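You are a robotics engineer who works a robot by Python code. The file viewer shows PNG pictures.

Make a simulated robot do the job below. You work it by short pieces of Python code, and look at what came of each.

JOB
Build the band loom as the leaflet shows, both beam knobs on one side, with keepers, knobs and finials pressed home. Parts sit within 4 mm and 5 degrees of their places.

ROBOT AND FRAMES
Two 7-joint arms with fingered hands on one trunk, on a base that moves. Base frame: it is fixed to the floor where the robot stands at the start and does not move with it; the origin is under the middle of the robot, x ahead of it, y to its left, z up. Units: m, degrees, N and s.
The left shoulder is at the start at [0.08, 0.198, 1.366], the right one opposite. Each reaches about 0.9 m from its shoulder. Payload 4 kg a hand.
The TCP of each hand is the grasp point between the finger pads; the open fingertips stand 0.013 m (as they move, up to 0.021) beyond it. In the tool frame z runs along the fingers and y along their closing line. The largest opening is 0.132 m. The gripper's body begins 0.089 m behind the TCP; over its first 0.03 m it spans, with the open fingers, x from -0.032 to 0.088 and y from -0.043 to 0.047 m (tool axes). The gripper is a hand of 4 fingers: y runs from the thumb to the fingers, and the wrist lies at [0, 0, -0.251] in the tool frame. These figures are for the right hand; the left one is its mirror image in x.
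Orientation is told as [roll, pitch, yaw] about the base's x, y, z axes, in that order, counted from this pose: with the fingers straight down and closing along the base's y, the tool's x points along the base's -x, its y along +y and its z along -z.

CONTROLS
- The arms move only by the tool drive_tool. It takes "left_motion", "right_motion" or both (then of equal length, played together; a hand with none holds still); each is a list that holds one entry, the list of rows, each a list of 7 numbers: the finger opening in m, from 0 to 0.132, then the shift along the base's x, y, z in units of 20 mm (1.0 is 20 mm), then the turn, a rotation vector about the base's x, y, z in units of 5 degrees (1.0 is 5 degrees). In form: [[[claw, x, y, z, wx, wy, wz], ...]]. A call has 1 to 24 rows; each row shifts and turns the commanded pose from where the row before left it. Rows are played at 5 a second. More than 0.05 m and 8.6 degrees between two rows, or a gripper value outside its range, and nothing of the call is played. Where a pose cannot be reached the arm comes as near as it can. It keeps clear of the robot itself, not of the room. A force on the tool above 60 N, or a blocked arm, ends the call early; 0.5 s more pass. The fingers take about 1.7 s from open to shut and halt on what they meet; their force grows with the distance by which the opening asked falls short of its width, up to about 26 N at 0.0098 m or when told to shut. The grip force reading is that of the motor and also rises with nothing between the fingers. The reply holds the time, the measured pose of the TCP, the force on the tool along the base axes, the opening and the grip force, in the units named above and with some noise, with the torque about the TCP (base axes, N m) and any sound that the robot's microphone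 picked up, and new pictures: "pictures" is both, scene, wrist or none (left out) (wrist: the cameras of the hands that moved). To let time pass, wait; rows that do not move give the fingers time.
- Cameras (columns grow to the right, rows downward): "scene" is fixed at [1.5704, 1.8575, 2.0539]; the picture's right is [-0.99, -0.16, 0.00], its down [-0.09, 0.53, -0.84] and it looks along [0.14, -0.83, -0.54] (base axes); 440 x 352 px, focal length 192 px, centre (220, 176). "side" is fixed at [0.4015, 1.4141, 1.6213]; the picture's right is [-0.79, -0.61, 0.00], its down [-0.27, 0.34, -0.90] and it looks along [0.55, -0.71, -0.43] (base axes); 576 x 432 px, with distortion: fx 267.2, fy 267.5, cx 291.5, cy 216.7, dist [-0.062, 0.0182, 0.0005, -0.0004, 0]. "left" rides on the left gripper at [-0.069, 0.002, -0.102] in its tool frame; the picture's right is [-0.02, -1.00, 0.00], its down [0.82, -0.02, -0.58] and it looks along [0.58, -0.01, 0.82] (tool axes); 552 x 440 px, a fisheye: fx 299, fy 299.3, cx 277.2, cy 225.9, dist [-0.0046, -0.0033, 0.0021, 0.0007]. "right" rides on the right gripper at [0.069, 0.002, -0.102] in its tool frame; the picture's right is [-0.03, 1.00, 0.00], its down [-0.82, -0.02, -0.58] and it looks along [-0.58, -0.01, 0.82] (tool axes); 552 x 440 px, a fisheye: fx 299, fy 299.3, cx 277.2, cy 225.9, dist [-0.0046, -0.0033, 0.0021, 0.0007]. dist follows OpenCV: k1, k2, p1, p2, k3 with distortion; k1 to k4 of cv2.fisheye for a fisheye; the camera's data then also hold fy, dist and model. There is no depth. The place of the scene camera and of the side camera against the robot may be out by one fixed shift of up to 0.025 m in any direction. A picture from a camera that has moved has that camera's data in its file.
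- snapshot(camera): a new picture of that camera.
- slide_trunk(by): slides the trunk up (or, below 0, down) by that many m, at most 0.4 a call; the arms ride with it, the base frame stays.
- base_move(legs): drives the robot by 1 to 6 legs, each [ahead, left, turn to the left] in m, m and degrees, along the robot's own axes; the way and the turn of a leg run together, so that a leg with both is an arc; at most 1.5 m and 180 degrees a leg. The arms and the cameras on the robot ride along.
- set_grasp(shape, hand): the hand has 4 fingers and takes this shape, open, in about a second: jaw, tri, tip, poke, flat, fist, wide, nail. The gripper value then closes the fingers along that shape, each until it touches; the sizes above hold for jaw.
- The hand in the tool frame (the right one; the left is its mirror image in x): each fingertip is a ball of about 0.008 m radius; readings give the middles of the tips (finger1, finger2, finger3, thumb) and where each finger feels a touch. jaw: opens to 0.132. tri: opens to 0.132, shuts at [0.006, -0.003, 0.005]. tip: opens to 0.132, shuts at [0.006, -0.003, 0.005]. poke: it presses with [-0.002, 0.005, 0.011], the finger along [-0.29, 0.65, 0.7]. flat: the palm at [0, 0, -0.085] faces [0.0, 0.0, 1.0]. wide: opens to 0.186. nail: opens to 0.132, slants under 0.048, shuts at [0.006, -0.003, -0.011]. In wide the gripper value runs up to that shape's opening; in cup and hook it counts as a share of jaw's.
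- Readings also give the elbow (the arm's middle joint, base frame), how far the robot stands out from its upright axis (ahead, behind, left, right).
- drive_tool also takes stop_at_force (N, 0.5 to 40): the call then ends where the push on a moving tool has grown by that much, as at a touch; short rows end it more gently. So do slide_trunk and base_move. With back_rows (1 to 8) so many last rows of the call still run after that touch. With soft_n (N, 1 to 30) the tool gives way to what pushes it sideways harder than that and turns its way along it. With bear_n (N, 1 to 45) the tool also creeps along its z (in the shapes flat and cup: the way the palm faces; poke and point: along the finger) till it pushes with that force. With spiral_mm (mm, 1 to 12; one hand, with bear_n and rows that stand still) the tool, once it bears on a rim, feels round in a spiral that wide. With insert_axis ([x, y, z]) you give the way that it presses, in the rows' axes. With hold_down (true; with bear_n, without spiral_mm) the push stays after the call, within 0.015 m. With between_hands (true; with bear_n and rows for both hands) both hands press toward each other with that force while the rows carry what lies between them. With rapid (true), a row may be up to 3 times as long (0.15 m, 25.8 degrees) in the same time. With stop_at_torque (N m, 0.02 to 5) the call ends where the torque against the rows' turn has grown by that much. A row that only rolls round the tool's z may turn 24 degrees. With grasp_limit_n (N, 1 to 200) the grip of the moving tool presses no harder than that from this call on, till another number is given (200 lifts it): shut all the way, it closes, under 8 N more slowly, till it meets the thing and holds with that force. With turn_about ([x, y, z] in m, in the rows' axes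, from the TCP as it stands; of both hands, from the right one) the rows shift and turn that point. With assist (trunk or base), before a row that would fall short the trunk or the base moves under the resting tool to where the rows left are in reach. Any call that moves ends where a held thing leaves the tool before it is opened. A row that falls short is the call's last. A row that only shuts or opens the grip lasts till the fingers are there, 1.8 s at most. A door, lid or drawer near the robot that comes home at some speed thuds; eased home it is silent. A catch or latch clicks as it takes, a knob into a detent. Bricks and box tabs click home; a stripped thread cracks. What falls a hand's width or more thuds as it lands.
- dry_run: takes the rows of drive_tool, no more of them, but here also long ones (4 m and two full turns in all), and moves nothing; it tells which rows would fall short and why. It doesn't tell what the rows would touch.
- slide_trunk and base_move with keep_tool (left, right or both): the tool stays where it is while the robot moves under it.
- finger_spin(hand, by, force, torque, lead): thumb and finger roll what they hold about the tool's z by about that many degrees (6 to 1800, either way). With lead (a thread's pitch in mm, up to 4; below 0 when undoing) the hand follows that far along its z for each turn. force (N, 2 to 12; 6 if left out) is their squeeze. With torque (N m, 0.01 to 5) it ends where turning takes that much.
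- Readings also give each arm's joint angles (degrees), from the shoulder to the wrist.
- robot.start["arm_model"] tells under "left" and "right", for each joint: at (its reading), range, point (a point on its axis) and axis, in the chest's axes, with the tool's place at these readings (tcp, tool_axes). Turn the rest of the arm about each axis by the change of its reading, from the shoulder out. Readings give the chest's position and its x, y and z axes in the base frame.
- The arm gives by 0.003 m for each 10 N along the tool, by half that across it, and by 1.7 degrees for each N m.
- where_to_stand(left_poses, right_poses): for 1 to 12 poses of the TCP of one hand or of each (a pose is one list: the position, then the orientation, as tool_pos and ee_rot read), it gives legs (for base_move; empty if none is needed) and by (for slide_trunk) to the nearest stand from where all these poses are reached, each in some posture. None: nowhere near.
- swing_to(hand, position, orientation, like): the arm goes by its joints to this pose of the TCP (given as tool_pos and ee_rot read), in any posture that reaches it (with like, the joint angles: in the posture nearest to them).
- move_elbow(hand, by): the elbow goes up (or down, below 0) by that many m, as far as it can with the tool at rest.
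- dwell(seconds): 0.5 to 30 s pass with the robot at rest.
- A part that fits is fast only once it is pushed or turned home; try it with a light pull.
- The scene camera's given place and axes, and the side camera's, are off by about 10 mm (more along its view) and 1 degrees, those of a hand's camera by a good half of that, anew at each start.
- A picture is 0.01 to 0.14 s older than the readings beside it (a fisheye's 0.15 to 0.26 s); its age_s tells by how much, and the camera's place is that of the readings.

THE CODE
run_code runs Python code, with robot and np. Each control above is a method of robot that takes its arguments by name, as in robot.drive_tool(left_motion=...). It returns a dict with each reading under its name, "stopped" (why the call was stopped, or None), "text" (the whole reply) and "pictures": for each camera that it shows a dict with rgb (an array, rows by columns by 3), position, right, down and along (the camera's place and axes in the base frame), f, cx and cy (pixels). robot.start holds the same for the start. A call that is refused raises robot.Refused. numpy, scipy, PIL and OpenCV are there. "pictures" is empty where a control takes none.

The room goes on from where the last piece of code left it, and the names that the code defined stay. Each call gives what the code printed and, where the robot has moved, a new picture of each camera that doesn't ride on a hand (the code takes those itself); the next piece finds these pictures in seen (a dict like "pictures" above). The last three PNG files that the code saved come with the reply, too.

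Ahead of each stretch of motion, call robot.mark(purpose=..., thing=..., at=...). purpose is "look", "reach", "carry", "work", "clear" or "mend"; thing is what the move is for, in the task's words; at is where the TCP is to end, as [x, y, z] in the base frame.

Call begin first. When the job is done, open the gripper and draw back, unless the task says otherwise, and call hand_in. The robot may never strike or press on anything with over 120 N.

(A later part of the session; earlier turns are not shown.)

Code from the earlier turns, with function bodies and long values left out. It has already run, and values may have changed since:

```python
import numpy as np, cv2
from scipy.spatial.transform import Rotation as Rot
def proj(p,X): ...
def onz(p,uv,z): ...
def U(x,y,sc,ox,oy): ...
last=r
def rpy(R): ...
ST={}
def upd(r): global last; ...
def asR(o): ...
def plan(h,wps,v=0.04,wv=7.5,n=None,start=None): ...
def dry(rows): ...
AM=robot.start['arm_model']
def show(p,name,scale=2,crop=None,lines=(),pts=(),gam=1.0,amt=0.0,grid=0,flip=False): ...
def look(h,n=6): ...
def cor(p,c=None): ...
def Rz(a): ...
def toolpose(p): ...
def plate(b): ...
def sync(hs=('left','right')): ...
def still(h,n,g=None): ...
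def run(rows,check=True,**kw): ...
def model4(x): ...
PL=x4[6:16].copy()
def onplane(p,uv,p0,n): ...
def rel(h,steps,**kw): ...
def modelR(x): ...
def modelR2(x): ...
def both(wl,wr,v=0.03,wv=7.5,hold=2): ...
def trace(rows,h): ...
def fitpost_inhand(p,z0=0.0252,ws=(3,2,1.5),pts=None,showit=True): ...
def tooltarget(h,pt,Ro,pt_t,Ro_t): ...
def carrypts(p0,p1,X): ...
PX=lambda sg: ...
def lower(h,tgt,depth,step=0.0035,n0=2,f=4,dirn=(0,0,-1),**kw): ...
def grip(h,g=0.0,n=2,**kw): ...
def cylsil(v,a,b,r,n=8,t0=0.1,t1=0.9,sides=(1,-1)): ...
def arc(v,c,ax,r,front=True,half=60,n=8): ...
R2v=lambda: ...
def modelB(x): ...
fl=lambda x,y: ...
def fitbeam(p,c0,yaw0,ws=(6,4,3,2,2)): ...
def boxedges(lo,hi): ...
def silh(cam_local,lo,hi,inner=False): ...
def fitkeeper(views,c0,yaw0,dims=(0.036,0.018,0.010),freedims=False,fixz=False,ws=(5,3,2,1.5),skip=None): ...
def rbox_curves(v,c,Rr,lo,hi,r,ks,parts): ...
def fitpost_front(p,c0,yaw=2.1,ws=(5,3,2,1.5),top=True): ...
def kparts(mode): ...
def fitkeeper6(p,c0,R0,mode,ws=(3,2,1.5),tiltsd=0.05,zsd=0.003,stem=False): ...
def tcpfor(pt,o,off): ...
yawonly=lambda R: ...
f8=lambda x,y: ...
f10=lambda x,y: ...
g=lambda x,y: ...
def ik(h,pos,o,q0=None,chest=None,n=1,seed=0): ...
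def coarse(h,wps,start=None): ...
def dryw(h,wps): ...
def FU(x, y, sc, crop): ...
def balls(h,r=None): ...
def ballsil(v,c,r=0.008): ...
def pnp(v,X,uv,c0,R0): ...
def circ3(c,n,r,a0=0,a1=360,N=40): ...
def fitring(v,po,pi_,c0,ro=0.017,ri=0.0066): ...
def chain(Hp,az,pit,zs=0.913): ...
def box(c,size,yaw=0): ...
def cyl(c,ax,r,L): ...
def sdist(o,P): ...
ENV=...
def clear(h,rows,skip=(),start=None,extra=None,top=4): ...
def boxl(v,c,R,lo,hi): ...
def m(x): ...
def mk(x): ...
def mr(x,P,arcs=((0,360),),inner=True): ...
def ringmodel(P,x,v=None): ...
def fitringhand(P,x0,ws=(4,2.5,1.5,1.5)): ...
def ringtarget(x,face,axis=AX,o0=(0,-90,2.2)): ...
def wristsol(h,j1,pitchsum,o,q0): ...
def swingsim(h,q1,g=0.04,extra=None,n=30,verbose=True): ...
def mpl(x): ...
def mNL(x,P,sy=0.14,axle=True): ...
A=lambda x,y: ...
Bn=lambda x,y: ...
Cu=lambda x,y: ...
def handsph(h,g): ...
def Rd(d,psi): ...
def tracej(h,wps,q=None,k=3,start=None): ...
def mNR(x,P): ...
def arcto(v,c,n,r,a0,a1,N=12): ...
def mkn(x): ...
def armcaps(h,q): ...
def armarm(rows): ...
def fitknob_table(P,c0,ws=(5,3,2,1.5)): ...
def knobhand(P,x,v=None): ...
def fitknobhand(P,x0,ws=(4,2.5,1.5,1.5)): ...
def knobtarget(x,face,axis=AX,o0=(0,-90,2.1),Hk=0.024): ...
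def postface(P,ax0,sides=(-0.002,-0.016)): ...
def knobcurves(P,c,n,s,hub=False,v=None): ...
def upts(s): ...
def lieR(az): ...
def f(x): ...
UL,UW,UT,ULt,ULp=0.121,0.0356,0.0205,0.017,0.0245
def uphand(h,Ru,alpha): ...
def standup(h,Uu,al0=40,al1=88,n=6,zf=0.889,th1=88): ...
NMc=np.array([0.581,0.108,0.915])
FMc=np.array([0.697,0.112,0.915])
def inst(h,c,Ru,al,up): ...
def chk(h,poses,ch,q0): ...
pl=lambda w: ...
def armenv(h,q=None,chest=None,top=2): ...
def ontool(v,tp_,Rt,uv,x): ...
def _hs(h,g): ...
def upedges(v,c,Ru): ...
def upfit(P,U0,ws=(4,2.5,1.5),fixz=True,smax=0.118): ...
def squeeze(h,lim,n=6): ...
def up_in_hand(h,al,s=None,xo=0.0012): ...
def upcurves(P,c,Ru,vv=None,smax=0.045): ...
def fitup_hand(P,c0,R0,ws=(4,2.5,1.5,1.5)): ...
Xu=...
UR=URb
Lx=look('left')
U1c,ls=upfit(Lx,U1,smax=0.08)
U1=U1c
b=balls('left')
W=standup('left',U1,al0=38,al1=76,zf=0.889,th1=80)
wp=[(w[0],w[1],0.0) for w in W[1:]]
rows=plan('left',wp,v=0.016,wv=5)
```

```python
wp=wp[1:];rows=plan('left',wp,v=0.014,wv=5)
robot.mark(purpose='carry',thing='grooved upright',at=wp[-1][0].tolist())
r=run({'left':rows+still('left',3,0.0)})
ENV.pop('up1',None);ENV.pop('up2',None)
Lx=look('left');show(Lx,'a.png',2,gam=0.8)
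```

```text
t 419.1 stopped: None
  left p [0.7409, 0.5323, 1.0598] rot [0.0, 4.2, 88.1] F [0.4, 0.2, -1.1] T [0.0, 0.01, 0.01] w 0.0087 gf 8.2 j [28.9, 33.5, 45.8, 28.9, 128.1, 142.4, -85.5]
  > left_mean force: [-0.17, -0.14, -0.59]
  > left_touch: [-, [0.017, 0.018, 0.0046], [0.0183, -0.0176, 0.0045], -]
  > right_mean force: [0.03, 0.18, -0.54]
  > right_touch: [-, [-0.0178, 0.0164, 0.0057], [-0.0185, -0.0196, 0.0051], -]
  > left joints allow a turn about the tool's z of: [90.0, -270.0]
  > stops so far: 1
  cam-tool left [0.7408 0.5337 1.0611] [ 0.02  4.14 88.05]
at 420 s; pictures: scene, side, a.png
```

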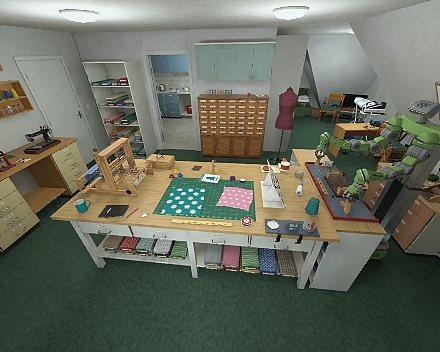

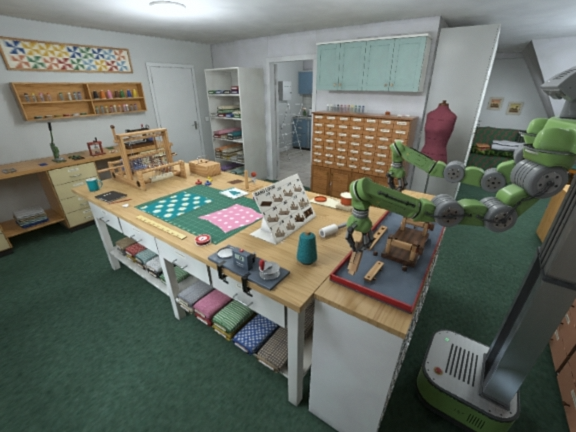

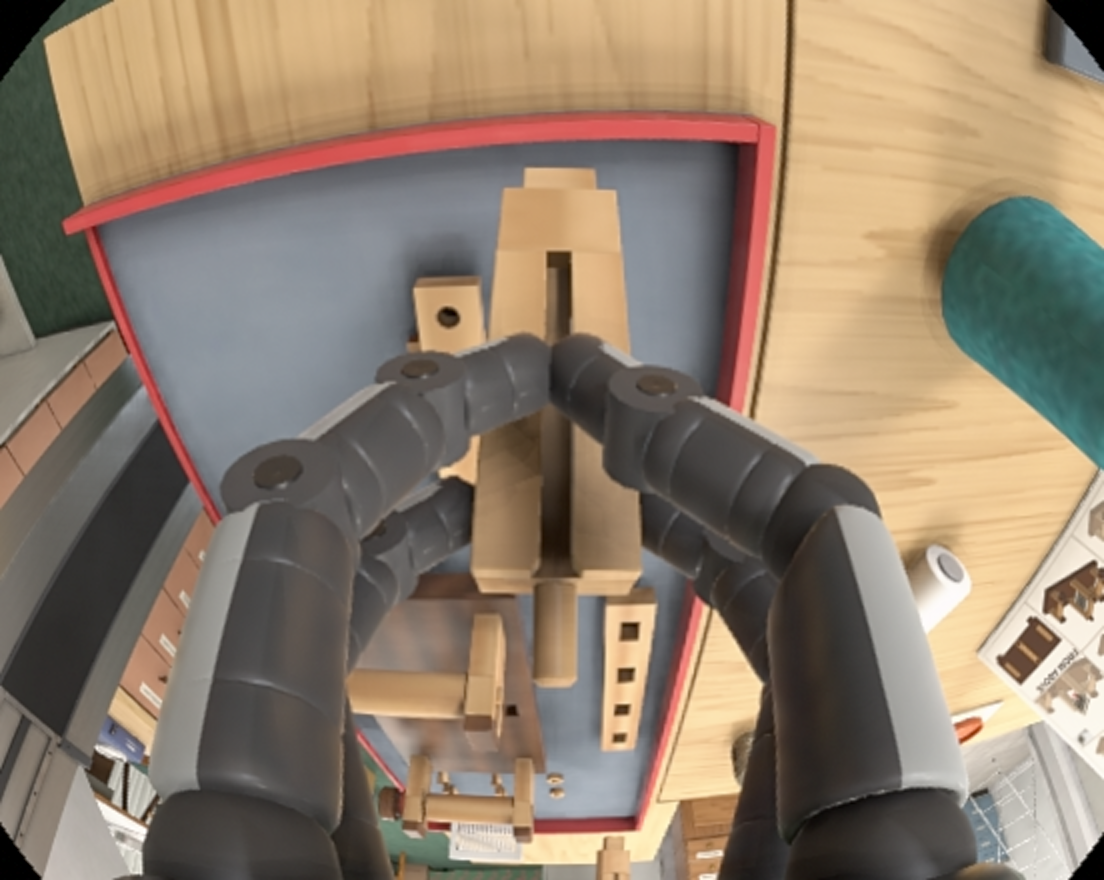

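```python
best=None
for al in (52,56,60,64):
    c,Ru=up_in_hand('left',al);tp_,Rt=toolpose(Lx)
    print(al,proj(cor(Lx),np.array([tp_+Rt@(c+Ru@[0.006,0,-ULt])]))*2)
UL_,ls=fitup_hand(Lx,*up_in_hand('left',58));show(Lx,'a.png',3,crop=(180,60,380,360),lines=[l for _,l in ls],gam=0.8)
Rx=look('right');UR,ls2=fitup_hand(Rx,*UR)
```

```text
52 [[559.809 122.411]]
56 [[559.1641 140.8387]]
60 [[558.5439 159.4063]]
64 [[557.9464 178.0979]]
n 60 of 71 med res 0.25 rms 0.61
pinch pt in tool [0.0197 0.0004 0.0065] alpha 59.1 base rpy [  1.36 -26.77  85.07] tenon end [0.7417 0.568  0.9488] sd [0.7  0.23 0.79] [0.67 0.53 1.14]
n 76 of 71 med res 0.13 rms 0.24
pinch pt in tool [-0.0191 -0.0018  0.0053] alpha 70.1 base rpy [-0.56 -8.67 72.6 ] tenon end [ 0.8037 -0.1446  0.9761] sd [0.42 0.1  0.55] [0.18 0.21 0.46]
at 422 s; pictures: a.png
```

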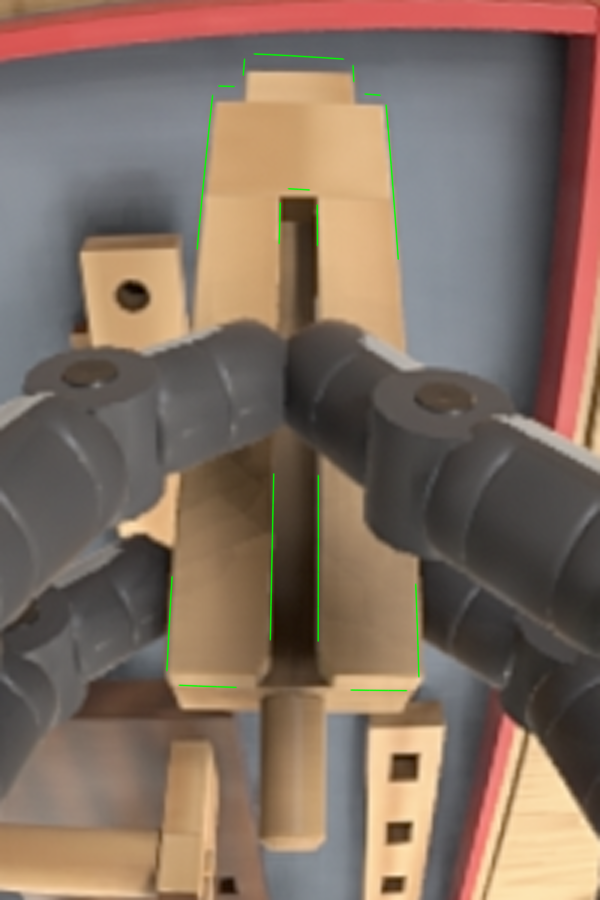

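```python
print(Xu)
X_=[[.006,-.012,-ULt],[.006,.012,-ULt],[UT/2,-UW/2,0],[UT/2,UW/2,0],[UT/2,-UW/2,UL],[UT/2,UW/2,UL],[UT/2,-.0034,0.0293],[UT/2,.0034,0.0293]]
c0,R0=up_in_hand('left',62);tp_,Rt=toolpose(Lx)
print(proj(cor(Lx),np.array(X_)@(Rt@R0).T+tp_+Rt@c0))
uv=np.array([U(x,y,3,180,60) for x,y in((246,72),(352,72),(214,102),(385,104),(168,673),(422,675),(281,198),(317,198))])
if proj(cor(Lx),np.array(X_)@(Rt@R0).T+tp_+Rt@c0)[0,0]>proj(cor(Lx),np.array(X_)@(Rt@R0).T+tp_+Rt@c0)[1,0]: uv=uv[[1,0,3,2,5,4,7,6]]
c,Ru=pnp(cor(Lx),X_,uv,tp_+Rt@c0,Rt@R0)
UL_,ls=fitup_hand(Lx,Rt.T@(c-tp_),Rt.T@Ru,ws=(2,1.5,1.5));show(Lx,'a.png',3,crop=(180,60,380,360),lines=[l for _,l in ls],gam=0.8)
```

```text
[[0.01025, 0.0178, 0], [0.01025, -0.0178, 0], [0.006, 0.012, -0.017], [0.006, -0.012, -0.017], [0.01025, 0.0178, 0.121], [0.01025, -0.0178, 0.121], [0.01025, 0, 0.0293], [0, 0, 0.1455]]
[[296.8086  84.9355]
 [261.4064  84.1235]
 [307.3445  95.6065]
 [250.8587  94.3192]
 [320.0954 288.7591]
 [234.2431 287.5149]
 [284.8687 126.3089]
 [272.8218 126.045 ]]
c [0.742  0.5561 0.9604] rms 0.31
[[ 0.014 -1.    -0.013]
 [ 0.912  0.018 -0.411]
 [ 0.411 -0.006  0.912]]
n 76 of 71 med res 0.14 rms 0.29
pinch pt in tool [ 0.0183 -0.0002  0.0066] alpha 62.3 base rpy [ -0.31 -23.61  88.67] tenon end [0.7423 0.5632 0.9457] sd [0.38 0.11 0.44] [0.28 0.23 0.52]
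at 422 s; pictures: a.png
```

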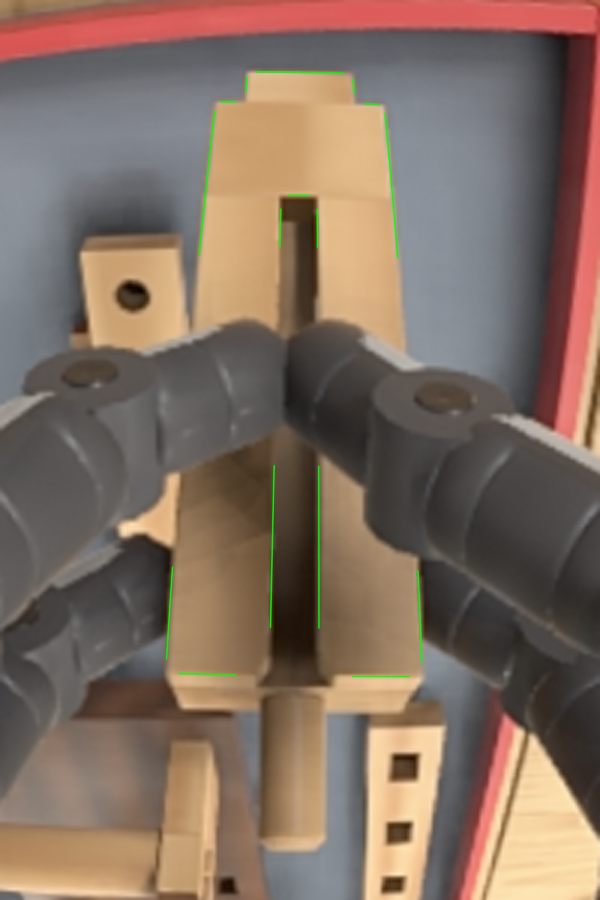

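```python
Lx=look('left');UL_,ls=fitup_hand(Lx,*UL_,ws=(2,1.5,1.5))
RuN=Rz(2.1);RuF=Rz(182.1)
ch=np.array(last['chest position']);Rc=np.array(last['chest axes']).T
print(_hs('left',0.04)[-14:].round(3))
for dx,dz in ((0,0),(0,0.035),(-0.05,0.035)):
    c2=(ch+[dx,0,dz],Rc);print('dx,dz',dx,dz)
    for al in (62,75,85):
        P_=[inst('left',NMc,RuN,al,up) for up in (0.11,0.03,0)]
        print(' L',al,chk('left',P_,c2,np.array([-20,20,60,40,100,140,-110.])))
    for al in (70,80):
        P_=[inst('right',FMc,RuF,al,up) for up in (0.11,0.03,0)]
        print(' R',al,chk('right',P_,c2,np.array([30,20,40,40,100,140,0.])))
print(AM['left']['range'],AM['right']['range'])
```

```text
n 76 of 71 med res 0.15 rms 0.3
pinch pt in tool [ 0.0183 -0.0002  0.0066] alpha 62.3 base rpy [ -0.31 -23.59  88.65] tenon end [0.7423 0.5633 0.9457] sd [0.38 0.11 0.43] [0.28 0.22 0.53]
[[-0.06   0.    -0.125  0.013]
 [-0.06   0.035 -0.101  0.013]
 [-0.06   0.035 -0.125  0.013]
 [-0.076 -0.035 -0.101  0.013]
 [-0.076 -0.035 -0.125  0.013]
 [-0.076  0.    -0.101  0.013]
 [-0.076  0.    -0.125  0.013]
 [-0.076  0.035 -0.101  0.013]
 [-0.076  0.035 -0.125  0.013]
 [ 0.     0.    -0.15   0.05 ]
 [ 0.     0.    -0.175  0.05 ]
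 [ 0.     0.    -0.2    0.05 ]
 [ 0.     0.    -0.225  0.05 ]
 [ 0.     0.    -0.25   0.05 ]]
dx,dz 0 0
 L 62 [(49.4, [-17, 7, 95, 2, 122, 164, -137]), (9.7, [-19, 3, 91, 2, 117, 164, -139]), (0.6, [-19, 9, 82, 2, 117, 164, -140])]
 L 75 [(45.1, [-20, -23, 95, 52, 116, 164, -136]), (0.1, [-22, -8, 95, 17, 112, 164, -138]), (0.0, [-22, -9, 88, 25, 116, 160, -135])]
 L 85 [(31.2, [-24, -27, 95, 59, 109, 164, -137]), (0.0, [-24, -18, 91, 41, 108, 164, -137]), (0.0, [-24, -18, 82, 48, 112, 160, -133])]
 R 70 [(0.0, [-33, -1, 67, 67, 105, 153, 51]), (0.0, [-33, -3, 52, 75, 118, 136, 65]), (0.0, [-33, -3, 48, 77, 122, 130, 70])]
 R 80 [(0.0, [-30, 5, 74, 49, 100, 164, 41]), (0.0, [-30, 4, 56, 63, 114, 149, 55]), (0.0, [-30, 4, 50, 66, 119, 143, 60])]
dx,dz 0 0.035
 L 62 [(29.3, [-18, 4, 95, 2, 119, 164, -138]), (0.0, [-19, 9, 81, 2, 118, 162, -139]), (0.0, [-19, 8, 74, 8, 122, 158, -135])]
 L 75 [(28.8, [-21, -15, 95, 35, 114, 164, -137]), (0.0, [-22, -9, 85, 28, 114, 163, -137]), (0.0, [-22, -8, 76, 34, 118, 158, -133])]
 L 85 [(16.5, [-24, -23, 95, 49, 108, 164, -137]), (0.0, [-24, -17, 80, 49, 112, 159, -133]), (0.0, [-24, -16, 72, 55, 117, 154, -128])]
 R 70 [(0.0, [-33, -7, 70, 62, 116, 139, 63]), (0.0, [-33, -9, 59, 67, 127, 124, 75]), (0.0, [-33, -9, 55, 67, 130, 118, 79])]
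 R 80 [(0.0, [-30, 3, 67, 54, 108, 156, 49]), (0.0, [-30, 2, 53, 63, 121, 140, 63]), (0.0, [-30, 2, 48, 64, 126, 133, 67])]
dx,dz -0.05 0.035
 L 62 [(21.6, [-17, 15, 86, 2, 117, 164, -140]), (0.0, [-18, 25, 61, 4, 120, 160, -138]), (0.0, [-18, 25, 54, 10, 123, 156, -135])]
 L 75 [(0.3, [-20, 13, 90, 2, 112, 164, -141]), (0.0, [-20, 7, 76, 18, 122, 152, -130]), (0.0, [-20, 7, 70, 22, 126, 147, -127])]
 L 85 [(0.0, [-22, -1, 94, 20, 111, 160, -136]), (0.0, [-22, -5, 81, 32, 124, 145, -124]), (0.0, [-22, -6, 75, 35, 128, 140, -120])]
 R 70 [(0.0, [-30, 8, 55, 64, 118, 138, 60]), (0.0, [-30, 6, 44, 67, 128, 123, 72]), (0.0, [-30, 6, 40, 67, 131, 117, 76])]
 R 80 [(0.0, [-27, 18, 51, 55, 110, 154, 48]), (0.0, [-27, 17, 38, 62, 124, 137, 62]), (0.0, [-27, 17, 34, 63, 128, 131, 67])]
[[-107.0, 107.0], [-66.0, 124.0], [-26.0, 95.0], [2.0, 147.0], [-164.0, 164.0], [-164.0, 164.0], [-172.0, 172.0]] [[-107.0, 107.0], [-66.0, 124.0], [-26.0, 95.0], [2.0, 147.0], [-164.0, 164.0], [-164.0, 164.0], [-172.0, 172.0]]
at 425 s; pictures: none, as the robot has not moved
```

```python
robot.mark(purpose='carry',thing='grooved uprights',at=[0.756,-0.144,1.13])
r=robot.slide_trunk(by=0.035);upd(r)
r=robot.base_move(legs=[[-0.05,0,0]]);upd(r);sync();print(r['text'])
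Lx=look('left');UL_,ls=fitup_hand(Lx,*UL_,ws=(3,2,1.5,1.5))
Rx=look('right');UR,ls2=fitup_hand(Rx,*UR)
```

```text
time_s: 428.2
left_tool_pos: [0.6914, 0.531, 1.097]
left_ee_rot: [-0.1, 4.2, 88.0]
left_force: [-0.6, 0.9, -0.7]
left_ft_torque: [0.03, -0.06, 0.0]
left_gripper_width: 0.0087
left_grip_force: 8.2
left_shape: jaw
left_fingertips: [[-0.0182, 0.0074, 0.005], [0.0179, 0.0228, 0.0049], [0.0181, -0.0235, 0.0052], [-0.0188, -0.0037, 0.0038]]
left_touch: [-, [0.018, 0.0179, 0.0051], [0.0177, -0.0184, 0.0048], -]
left_joint angles: [28.8, 33.8, 45.6, 28.9, 127.9, 142.7, -85.7]
left_elbow: [0.4277, 0.4006, 1.2882]
right_tool_pos: [0.7553, -0.1425, 1.1321]
right_ee_rot: [0.0, -11.2, -107.9]
right_force: [-0.2, 0.1, -0.1]
right_ft_torque: [0.04, -0.02, 0.0]
right_gripper_width: 0.0097
right_grip_force: 8.3
right_shape: jaw
right_fingertips: [[0.0177, 0.0033, 0.0051], [-0.0175, 0.0207, 0.0048], [-0.0179, -0.0223, 0.0047], [0.0179, -0.008, 0.0044]]
right_touch: [-, [-0.0177, 0.0164, 0.0049], [-0.0175, -0.0197, 0.0042], -]
right_joint angles: [-2.1, 38.5, 43.4, 29.4, 104.4, 152.7, 131.6]
right_elbow: [0.4697, -0.1116, 1.3029]
trunk travel left (down, up): [-0.831, 0.009]
robot x, y, heading: [0.1134, 0.0779, 0.0]
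stands out: [0.716, 0.275, 0.557, 0.275]
chest position: [0.1162, 0.0789, 1.4225]
chest axes: [[1.0, 0.0035, -0.0024], [-0.0035, 1.0, -0.0009], [0.0024, 0.0009, 1.0]]
stops so far: 1
n 77 of 71 med res 0.15 rms 0.32
pinch pt in tool [ 0.0182 -0.0002  0.0065] alpha 62.4 base rpy [ -0.25 -23.45  88.6 ] tenon end [0.6931 0.5622 0.9813] sd [0.38 0.11 0.44] [0.26 0.23 0.49]
n 76 of 71 med res 0.09 rms 0.21
pinch pt in tool [-0.0192 -0.0018  0.0054] alpha 70.1 base rpy [-0.48 -8.63 72.42] tenon end [ 0.7534 -0.1445  1.0108] sd [0.42 0.1  0.55] [0.17 0.21 0.45]
at 430 s; pictures: scene, side
```

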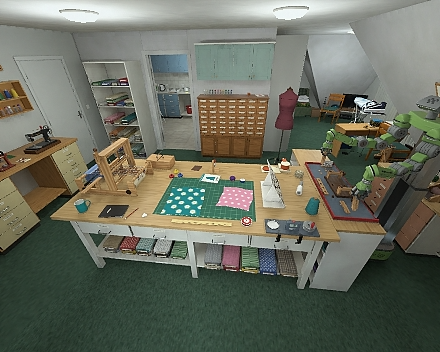

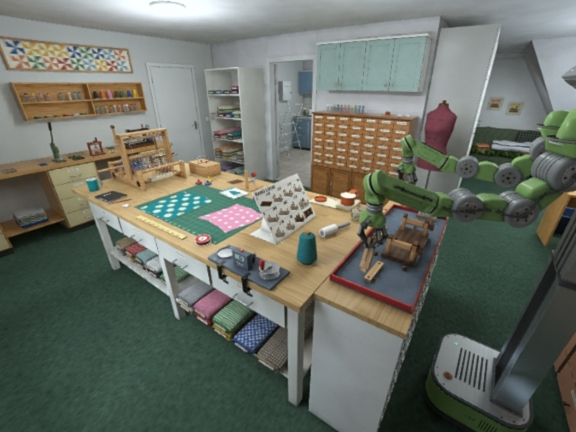

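```python
def upsph(Uh):
    c,Ru=Uh;P=[[0,y,z] for z in np.linspace(0.008,0.113,9) for y in(-0.008,0.008)]+[[0,y,-0.008] for y in(-0.004,0.004)]
    return np.c_[np.array(P)@Ru.T+c,np.full(len(P),0.012)]
def uptarget(Uh,c,Ru,up):
    Rt=Ru@Uh[1].T;return np.array(c)+[0,0,up]-Rt@Uh[0],Rt
T1=uptarget(UR,FMc,RuF,0.035);print(T1[0],rpy(T1[1]))
wr=[([0.725,-0.03,1.15],[0,-16,-55],0.0),(T1[0]+[0,-0.012,0.065],T1[1],0.0),(T1[0],T1[1],0.0)]
wl=[([0.62,0.43,1.15],[0,-18,10],0.0)]
rows=both(wl,wr,v=0.03,wv=7)
print(len(rows['left']),dry(rows))
clear('right',rows['right'],extra=upsph(UR));clear('left',rows['left'],extra=upsph(UL_));armarm(rows)
tracej('right',wr);tracej('left',wl)
```

```text
[0.6771 0.1132 1.0521] [ -0.3869 -19.8736   1.8107]
24 every row is in reach
   clear plate 15.5 mm row 21 [0.019, 0.003, 0.11]
   clear FR 22.7 mm row 11 [0.019, -0.005, 0.11]
   clear floor 42.0 mm row 21 [0.019, 0.003, 0.11]
   clear beamR 49.3 mm row 11 [0.019, -0.005, 0.11]
   clear rimleft 64.6 mm row 0 [-0.033, 0.004, 0.105]
   clear bar 88.7 mm row 0 [-0.034, -0.004, 0.105]
   clear floor 91.2 mm row 0 [-0.033, 0.004, 0.105]
   clear rimfar 136.3 mm row 0 [-0.034, -0.004, 0.105]
arm-arm mm [309, 297, 285, 271, 261, 249, 237, 215, 202, 193, 196, 197]
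[ 0.725 -0.03   1.15 ] 0.0 [-16.  19.  66.  33. 106. 145.  97.] elbow [ 0.41 -0.06  1.28]
[0.677 0.101 1.117] 0.0 [-29.  -0.  71.  48. 125. 127.  69.] elbow [ 0.34 -0.04  1.23]
[0.677 0.113 1.052] 0.0 [-30.  -1.  62.  50. 132. 116.  77.] elbow [ 0.33 -0.04  1.2 ]
[0.62 0.43 1.15] 0.0 [  22.  -22.   92.   56.  132.  138. -152.] elbow [0.29 0.32 1.24]
at 432 s; pictures: scene, side
```

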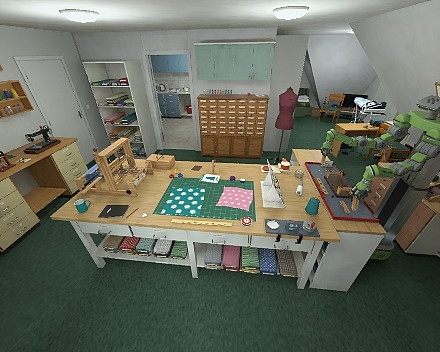

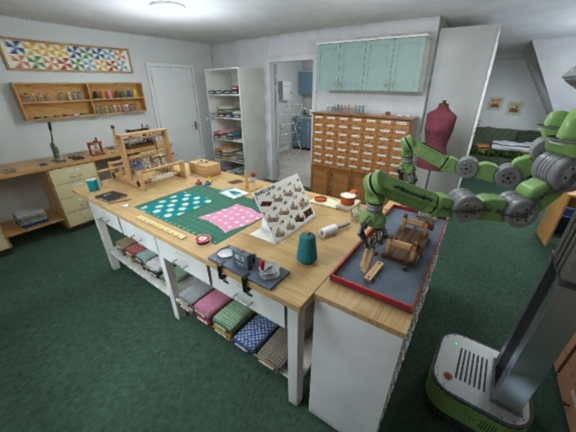

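```python
wl=[([0.62,0.43,1.15],[0,-18,25],0.0)]
rows=both(wl,wr,v=0.03,wv=7,hold=3)
robot.mark(purpose='carry',thing='grooved upright',at=T1[0].tolist())
r=run(rows)
Lx=look('left');Rx=look('right');UR,ls2=fitup_hand(Rx,*UR)
P=plate(PL);v=cor(Rx)
show(Rx,'a.png',2,lines=[l for _,l in ls2]+[proj(v,np.r_[P[k],P[k][:1]]) for k in('FM','NM')],gam=0.8)
show(Rx,'b.png',6,crop=(220,80,340,200),gam=0.7,amt=0.6)
show(Lx,'c.png',2,gam=0.8)
```

```text
t 437.9 stopped: None
  left p [0.6206, 0.4282, 1.1495] rot [0.2, -18.0, 24.8] F [0.1, -0.3, -0.7] T [-0.02, 0.0, -0.03] w 0.0087 gf 8.0 j [18.5, -20.8, 89.2, 59.1, 123.2, 141.1, -139.7]
  right p [0.6782, 0.1127, 1.0508] rot [-0.4, -19.7, 1.7] F [0.3, 0.7, -1.4] T [0.01, -0.01, 0.0] w 0.0097 gf 7.7 j [-30.0, -1.5, 66.0, 47.5, 131.7, 115.9, 77.7]
  > left_mean force: [0.11, 0.3, -1.2]
  > left_touch: [-, [0.0179, 0.018, 0.0046], [0.0182, -0.0172, 0.0047], -]
  > right_mean force: [0.34, -0.22, -0.71]
  > right_touch: [-, [-0.0177, 0.0159, 0.0049], [-0.0178, -0.0196, 0.0048], -]
  > left joints allow a turn about the tool's z of: [30.0, -330.0]
  > right joints allow a turn about the tool's z of: [100.0, -260.0]
  > stops so far: 1
  cam-tool left [0.6213 0.43   1.1499] [  0.1  -18.08  24.8 ]
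  cam-tool right [0.6765 0.1115 1.0518] [ -0.39 -19.7    1.58]
n 77 of 71 med res 0.24 rms 0.44
pinch pt in tool [-0.0203 -0.0019  0.007 ] alpha 68.1 base rpy [  -0.11   -2.22 -177.69] tenon end [0.6934 0.1103 0.9316] sd [0.58 0.13 0.76] [0.21 0.3  0.5 ]
at 439 s; pictures: scene, side, a.png, b.png, c.png
```

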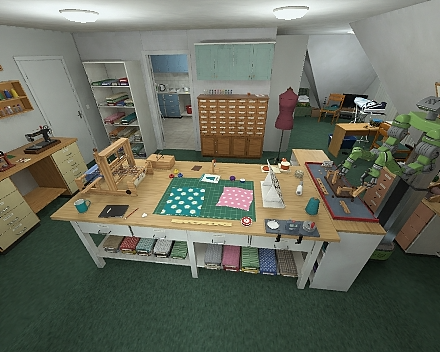

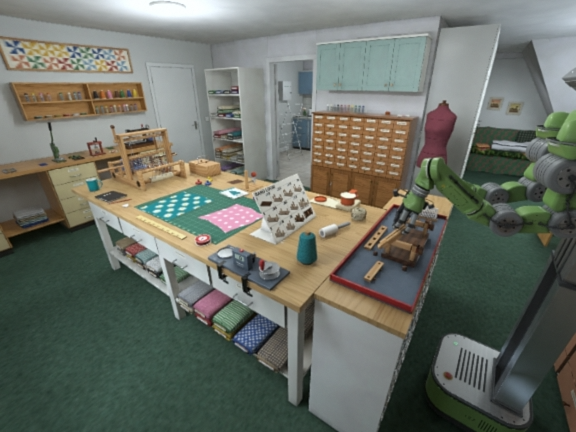

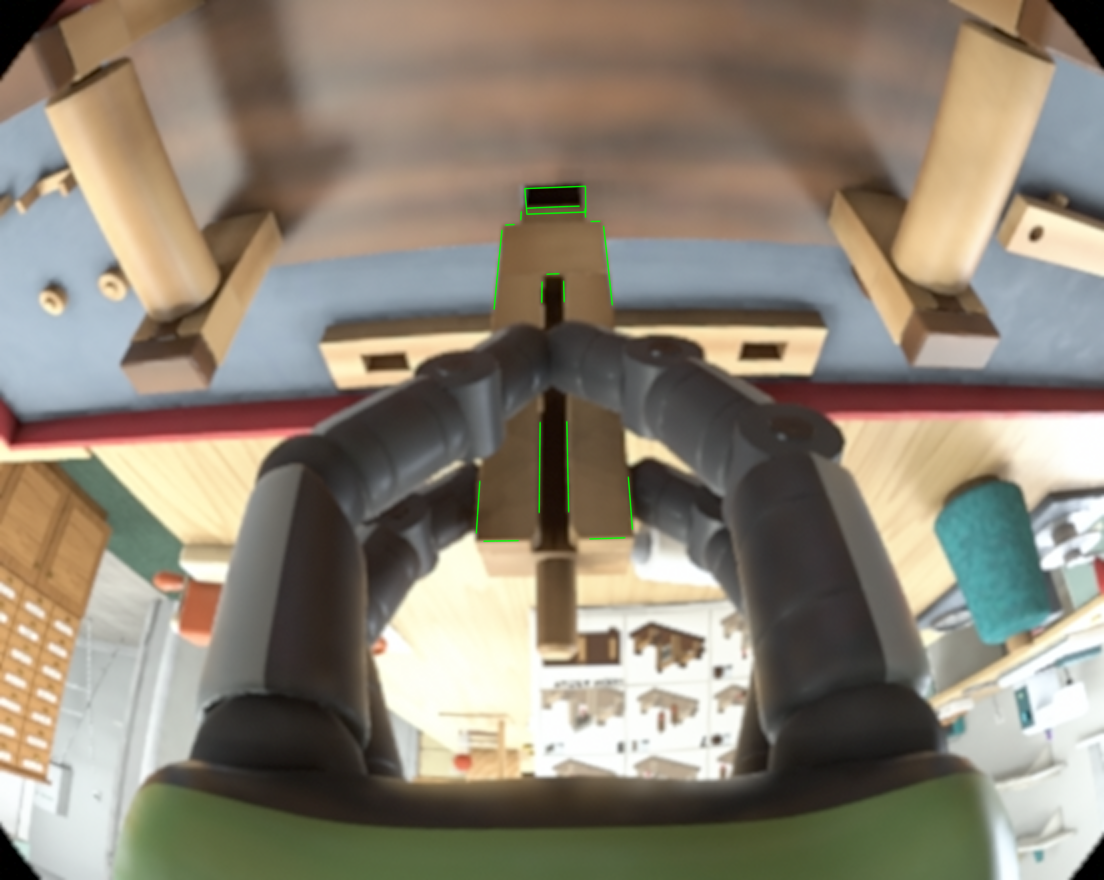

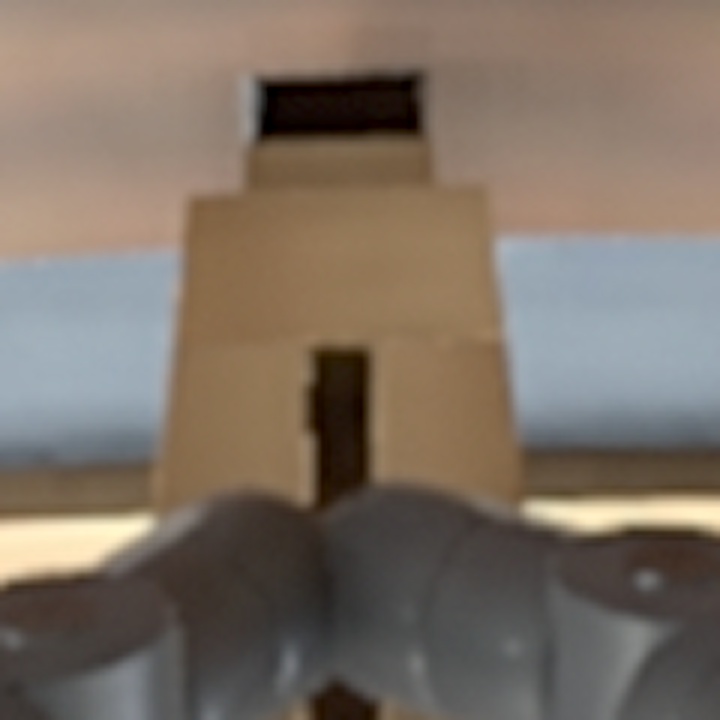

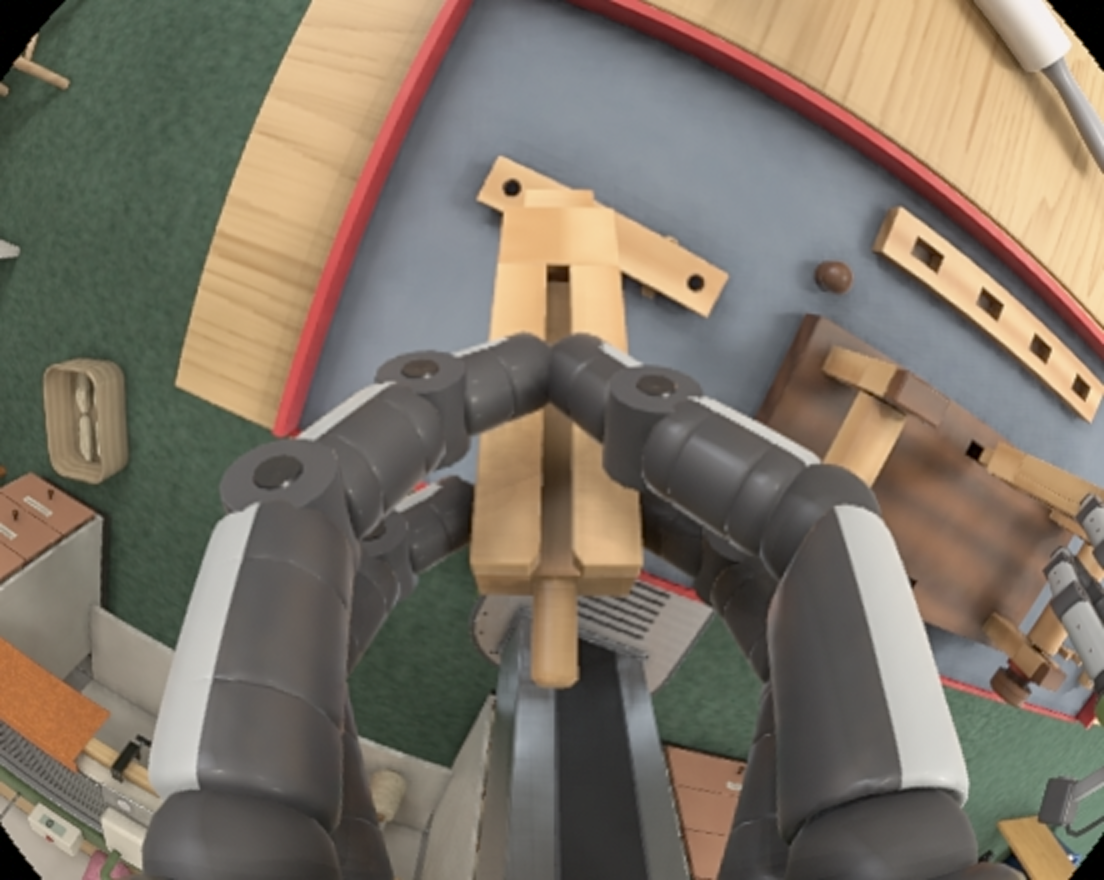

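```python
UL_,ls=fitup_hand(Lx,*up_in_hand('left',66),ws=(4,3,2,1.5,1.5))
v=cor(Rx);tp_,Rt=toolpose(Rx)
P=plate(PL);print(P['FM'])
for z in (0.913,0.915):
    print(z,[onz(v,U(x,y,6,220,80),z).round(4) for x,y in((243,76),(424,71))])
c,Ru=UR;ten=tp_+Rt@(c+Ru@[0.006,0,-ULt]);print('tenon near edge',ten,[ (tp_+Rt@(c+Ru@[0.006,s*0.012,-ULt])).round(4) for s in(-1,1)])
vl=cor(Lx)
show(Lx,'a.png',8,crop=(460,195,552,280),gam=0.7,lines=upedges(vl,tp_+Rt@c,Rt@Ru)+[proj(vl,np.r_[P['FM'],P['FM'][:1]])])
show(Lx,'b.png',8,crop=(460,195,552,280),gam=0.7,amt=0.5)
show(Rx,'c.png',6,crop=(220,80,340,200),gam=0.7,lines=[l for _,l in ls2]+[proj(v,np.r_[P[k],P[k][:1]]) for k in('FM',)])
```

```text
n 74 of 71 med res 0.17 rms 0.35
pinch pt in tool [ 0.0189 -0.0001  0.0041] alpha 66.1 base rpy [  0.07 -41.96  24.8 ] tenon end [0.6793 0.4569 1.0504] sd [0.42 0.12 0.48] [0.29 0.25 0.64]
[[0.7003 0.1236 0.9141]
 [0.7012 0.0991 0.9141]
 [0.6887 0.0986 0.9141]
 [0.6878 0.1231 0.9141]]
0.913 [array([[0.6878, 0.0972, 0.913 ]]), array([[0.6872, 0.1215, 0.913 ]])]
0.915 [array([[0.6867, 0.0973, 0.915 ]]), array([[0.6862, 0.1214, 0.915 ]])]
tenon near edge [0.6874 0.11   0.9318] [array([0.6869, 0.122 , 0.9318]), array([0.6879, 0.098 , 0.9318])]
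at 439 s; pictures: a.png, b.png, c.png
```

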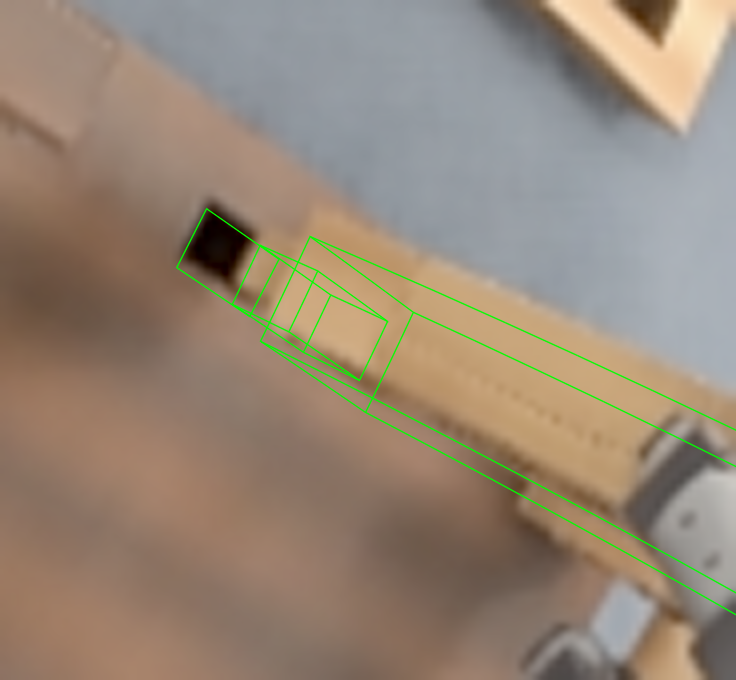

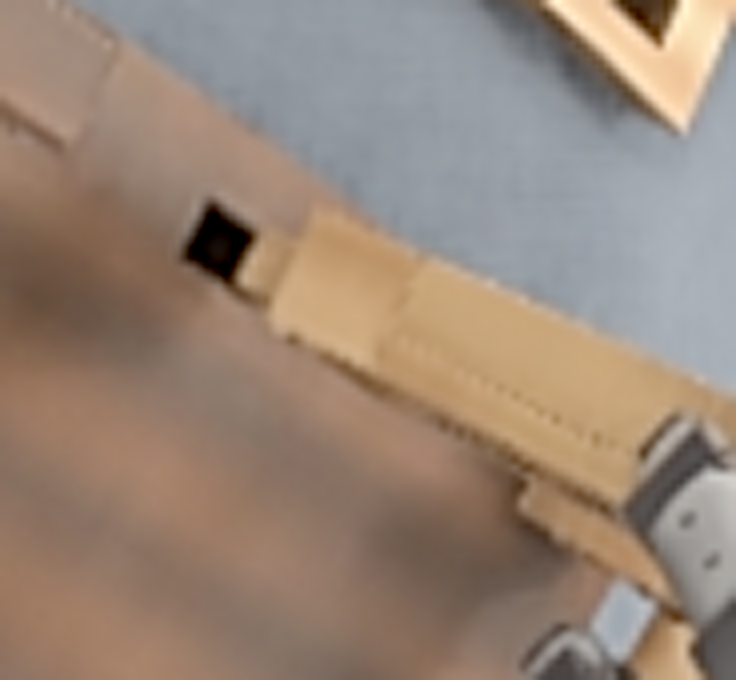

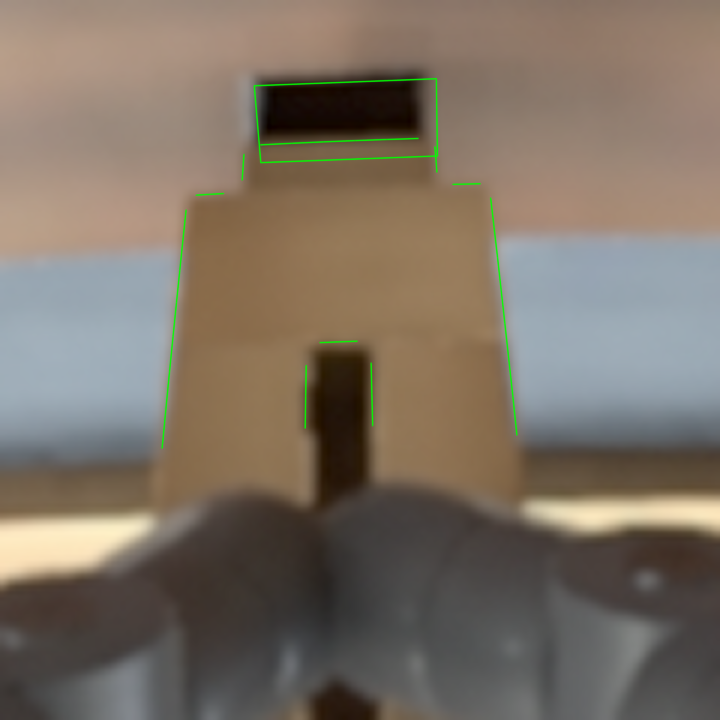

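```python
m=[onz(vl,U(x,y,8,460,195),0.9141)[0] for x,y in((213,197),(180,258))];print(np.round(m,4),np.mean(m,0))
ym=np.mean(m,0)[1]
def ony(v,uv,y): return np.ravel(onplane(v,uv,np.array([0,y,0]),np.array([0,1,0])))
for nm,pts,yy in(('tenon',((258,237),(237,283)),ym),('shoulder',((315,207),(272,322)),ym+0.0058)):
    q=[ony(vl,U(x,y,8,460,195),yy) for x,y in pts];print(nm,np.round(q,4),np.mean(q,0).round(4))
show(Lx,'b.png',16,crop=(475,210,520,250),gam=0.7,amt=0.5)
```

```text
[[0.7029 0.1233 0.9141]
 [0.6897 0.1234 0.9141]] [0.6963 0.1233 0.9141]
tenon [[0.6999 0.1233 0.9308]
 [0.6906 0.1233 0.9317]] [0.6953 0.1233 0.9313]
shoulder [[0.7085 0.1291 0.9466]
 [0.6869 0.1291 0.9509]] [0.6977 0.1291 0.9488]
at 439 s; pictures: b.png
```

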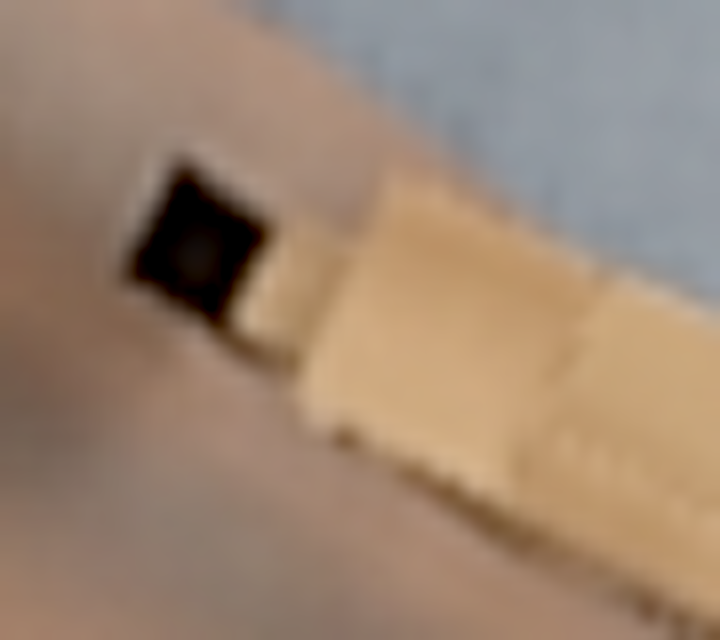

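```python
q=[ony(vl,U(x,y,16,475,210),ym) for x,y in((290,215),(226,320))];print('tenon',np.round(q,4),np.mean(q,0).round(4))
q=[ony(vl,U(x,y,16,475,210),ym+0.0058) for x,y in((392,175),(300,395))];print('shoulder',np.round(q,4),np.mean(q,0).round(4))
q=[ony(vl,U(x,y,8,460,195),ym+0.0058) for x,y in((315,207),(420,256),(600,333),(730,391))];print(np.round(q,4))
q=[ony(vl,U(x,y,8,460,195),ym+0.0058) for x,y in((272,322),(380,368),(520,447),(615,505))];print(np.round(q,4))
```

```text
tenon [[0.7021 0.1233 0.9312]
 [0.6908 0.1233 0.9303]] [0.6964 0.1233 0.9307]
shoulder [[0.7086 0.1291 0.9468]
 [0.6874 0.1291 0.9498]] [0.698  0.1291 0.9483]
[[0.7085 0.1291 0.9466]
 [0.7089 0.1291 0.9759]
 [0.7108 0.1291 1.0201]
 [0.7121 0.1291 1.0489]]
[[0.6869 0.1291 0.9509]
 [0.6891 0.1291 0.9801]
 [0.6893 0.1291 1.0164]
 [0.6891 0.1291 1.0393]]
at 439 s; pictures: none, as the robot has not moved
```

```python
c,Ru=UR;Rb=ST['right']['R']@Ru;ten=ST['right']['p']+ST['right']['R']@(c+Ru@[0,0,-ULt])
D=Rot.from_rotvec(np.radians([0,-1.9,0])).as_matrix()
tg=tooltarget('right',ten,np.eye(3),ten+[0,-0.0005,-0.010],D)
robot.mark(purpose='carry',thing='grooved upright',at=(tg[0]+[0,0,-0.024]).tolist())
z0=ST['right']['p'][2]
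r=lower('right',tg,0.026,step=0.003,n0=3,f=4)
print('went down',z0-ST['right']['p'][2])
Rx=look('right');Lx=look('left');show(Rx,'a.png',6,crop=(220,80,340,200),gam=0.7,amt=0.6);show(Lx,'b.png',8,crop=(460,195,552,280),gam=0.7,amt=0.5)
```

```text
t 442.6 stopped: None
  right p [0.674, 0.1122, 1.0168] rot [-0.3, -21.7, 1.8] F [0.5, 0.0, 0.9] T [0.0, -0.04, 0.0] w 0.0097 gf 8.0 j [-30.8, -4.7, 61.7, 51.5, 134.4, 108.6, 82.8]
  > left_touch: [-, [0.0181, 0.0173, 0.005], [0.0176, -0.0174, 0.0041], -]
  > right_touch: [-, [-0.0181, 0.016, 0.005], [-0.0176, -0.0198, 0.0042], -]
  > right joints allow a turn about the tool's z of: [90.0, -260.0]
  > stops so far: 1
  cam-tool right [0.6718 0.1107 1.0165] [ -0.32 -21.88   1.65]
went down 0.0352649369920599
at 444 s; pictures: scene, side, a.png, b.png
```

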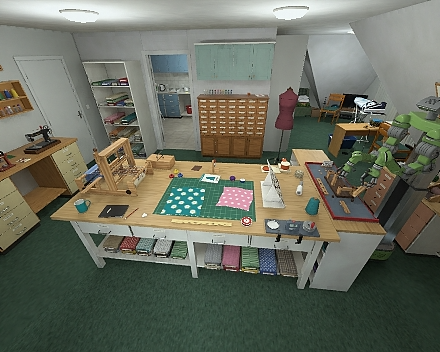

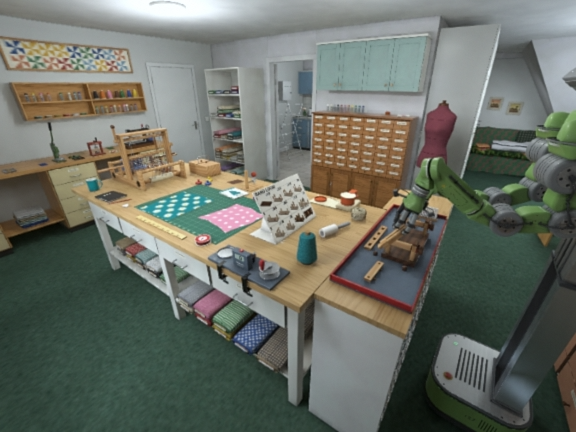

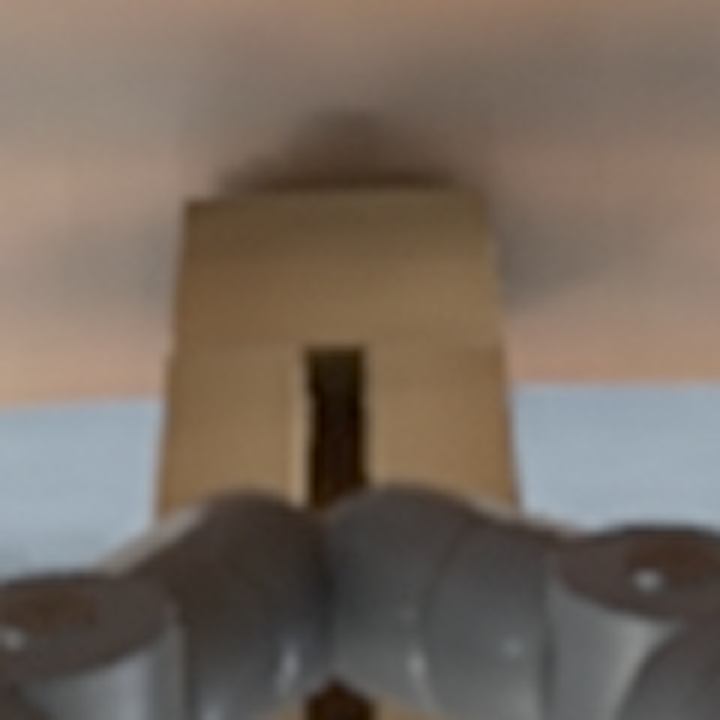

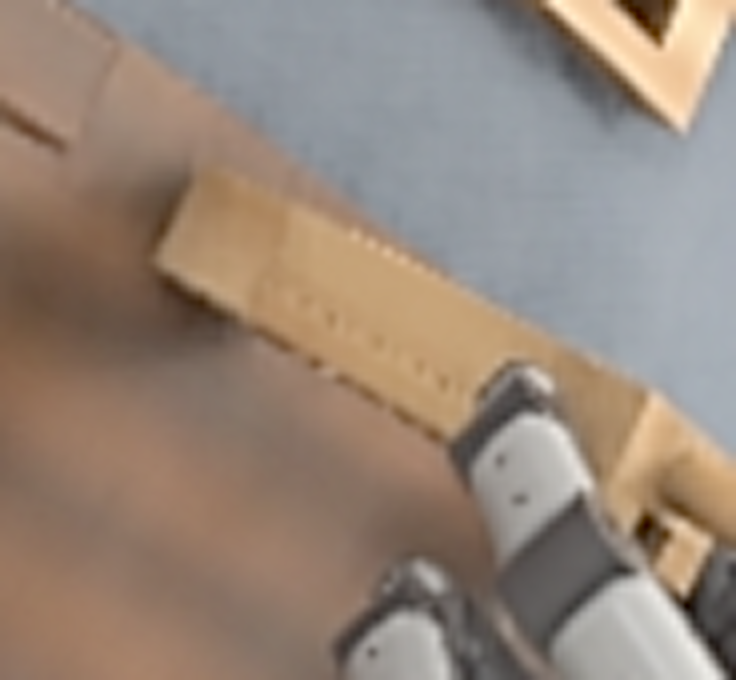

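```python
z0=last['right_tool_pos'][2]
r=rel('right',[(0,0,-0.001)]*4,stop_at_force=4)
print(z0-last['right_tool_pos'][2])
Rx=look('right');UR2,ls2=fitup_hand(Rx,*UR)
```

```text
t 447.7 stopped: stopped in row 4 (right hand): the force on the tool changed by as much as was asked; the commanded pose now lies on the row's line, as far along as the tool got
  right p [0.6749, 0.1124, 1.0158] rot [-0.3, -21.7, 1.8] F [-0.4, -0.5, 1.6] T [-0.04, -0.04, -0.01] w 0.0101 gf 8.3 j [-30.7, -4.6, 61.5, 51.6, 134.5, 108.5, 82.7]
  > left_touch: [-, [0.0182, 0.0181, 0.0053], [0.0173, -0.0182, 0.0055], -]
  > right_touch: [-, [-0.0187, 0.0159, 0.005], [-0.0178, -0.0198, 0.0034], -]
  > right joints allow a turn about the tool's z of: [90.0, -260.0]
  > stops so far: 1
  > stopped in row 4 (right hand): the force on the tool changed by as much as was asked; the commanded pose now lies on the row's line, as far along as the tool got
  cam-tool right [0.672  0.1103 1.0162] [ -0.32 -21.91   1.66]
0.0009999999999998899
n 70 of 71 med res 0.23 rms 0.51
pinch pt in tool [-0.0198 -0.0019  0.0053] alpha 68.5 base rpy [  -0.05    0.43 -178.11] tenon end [0.6934 0.1091 0.8981] sd [0.61 0.14 0.8 ] [0.28 0.36 0.62]
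at 449 s; pictures: scene, side
```

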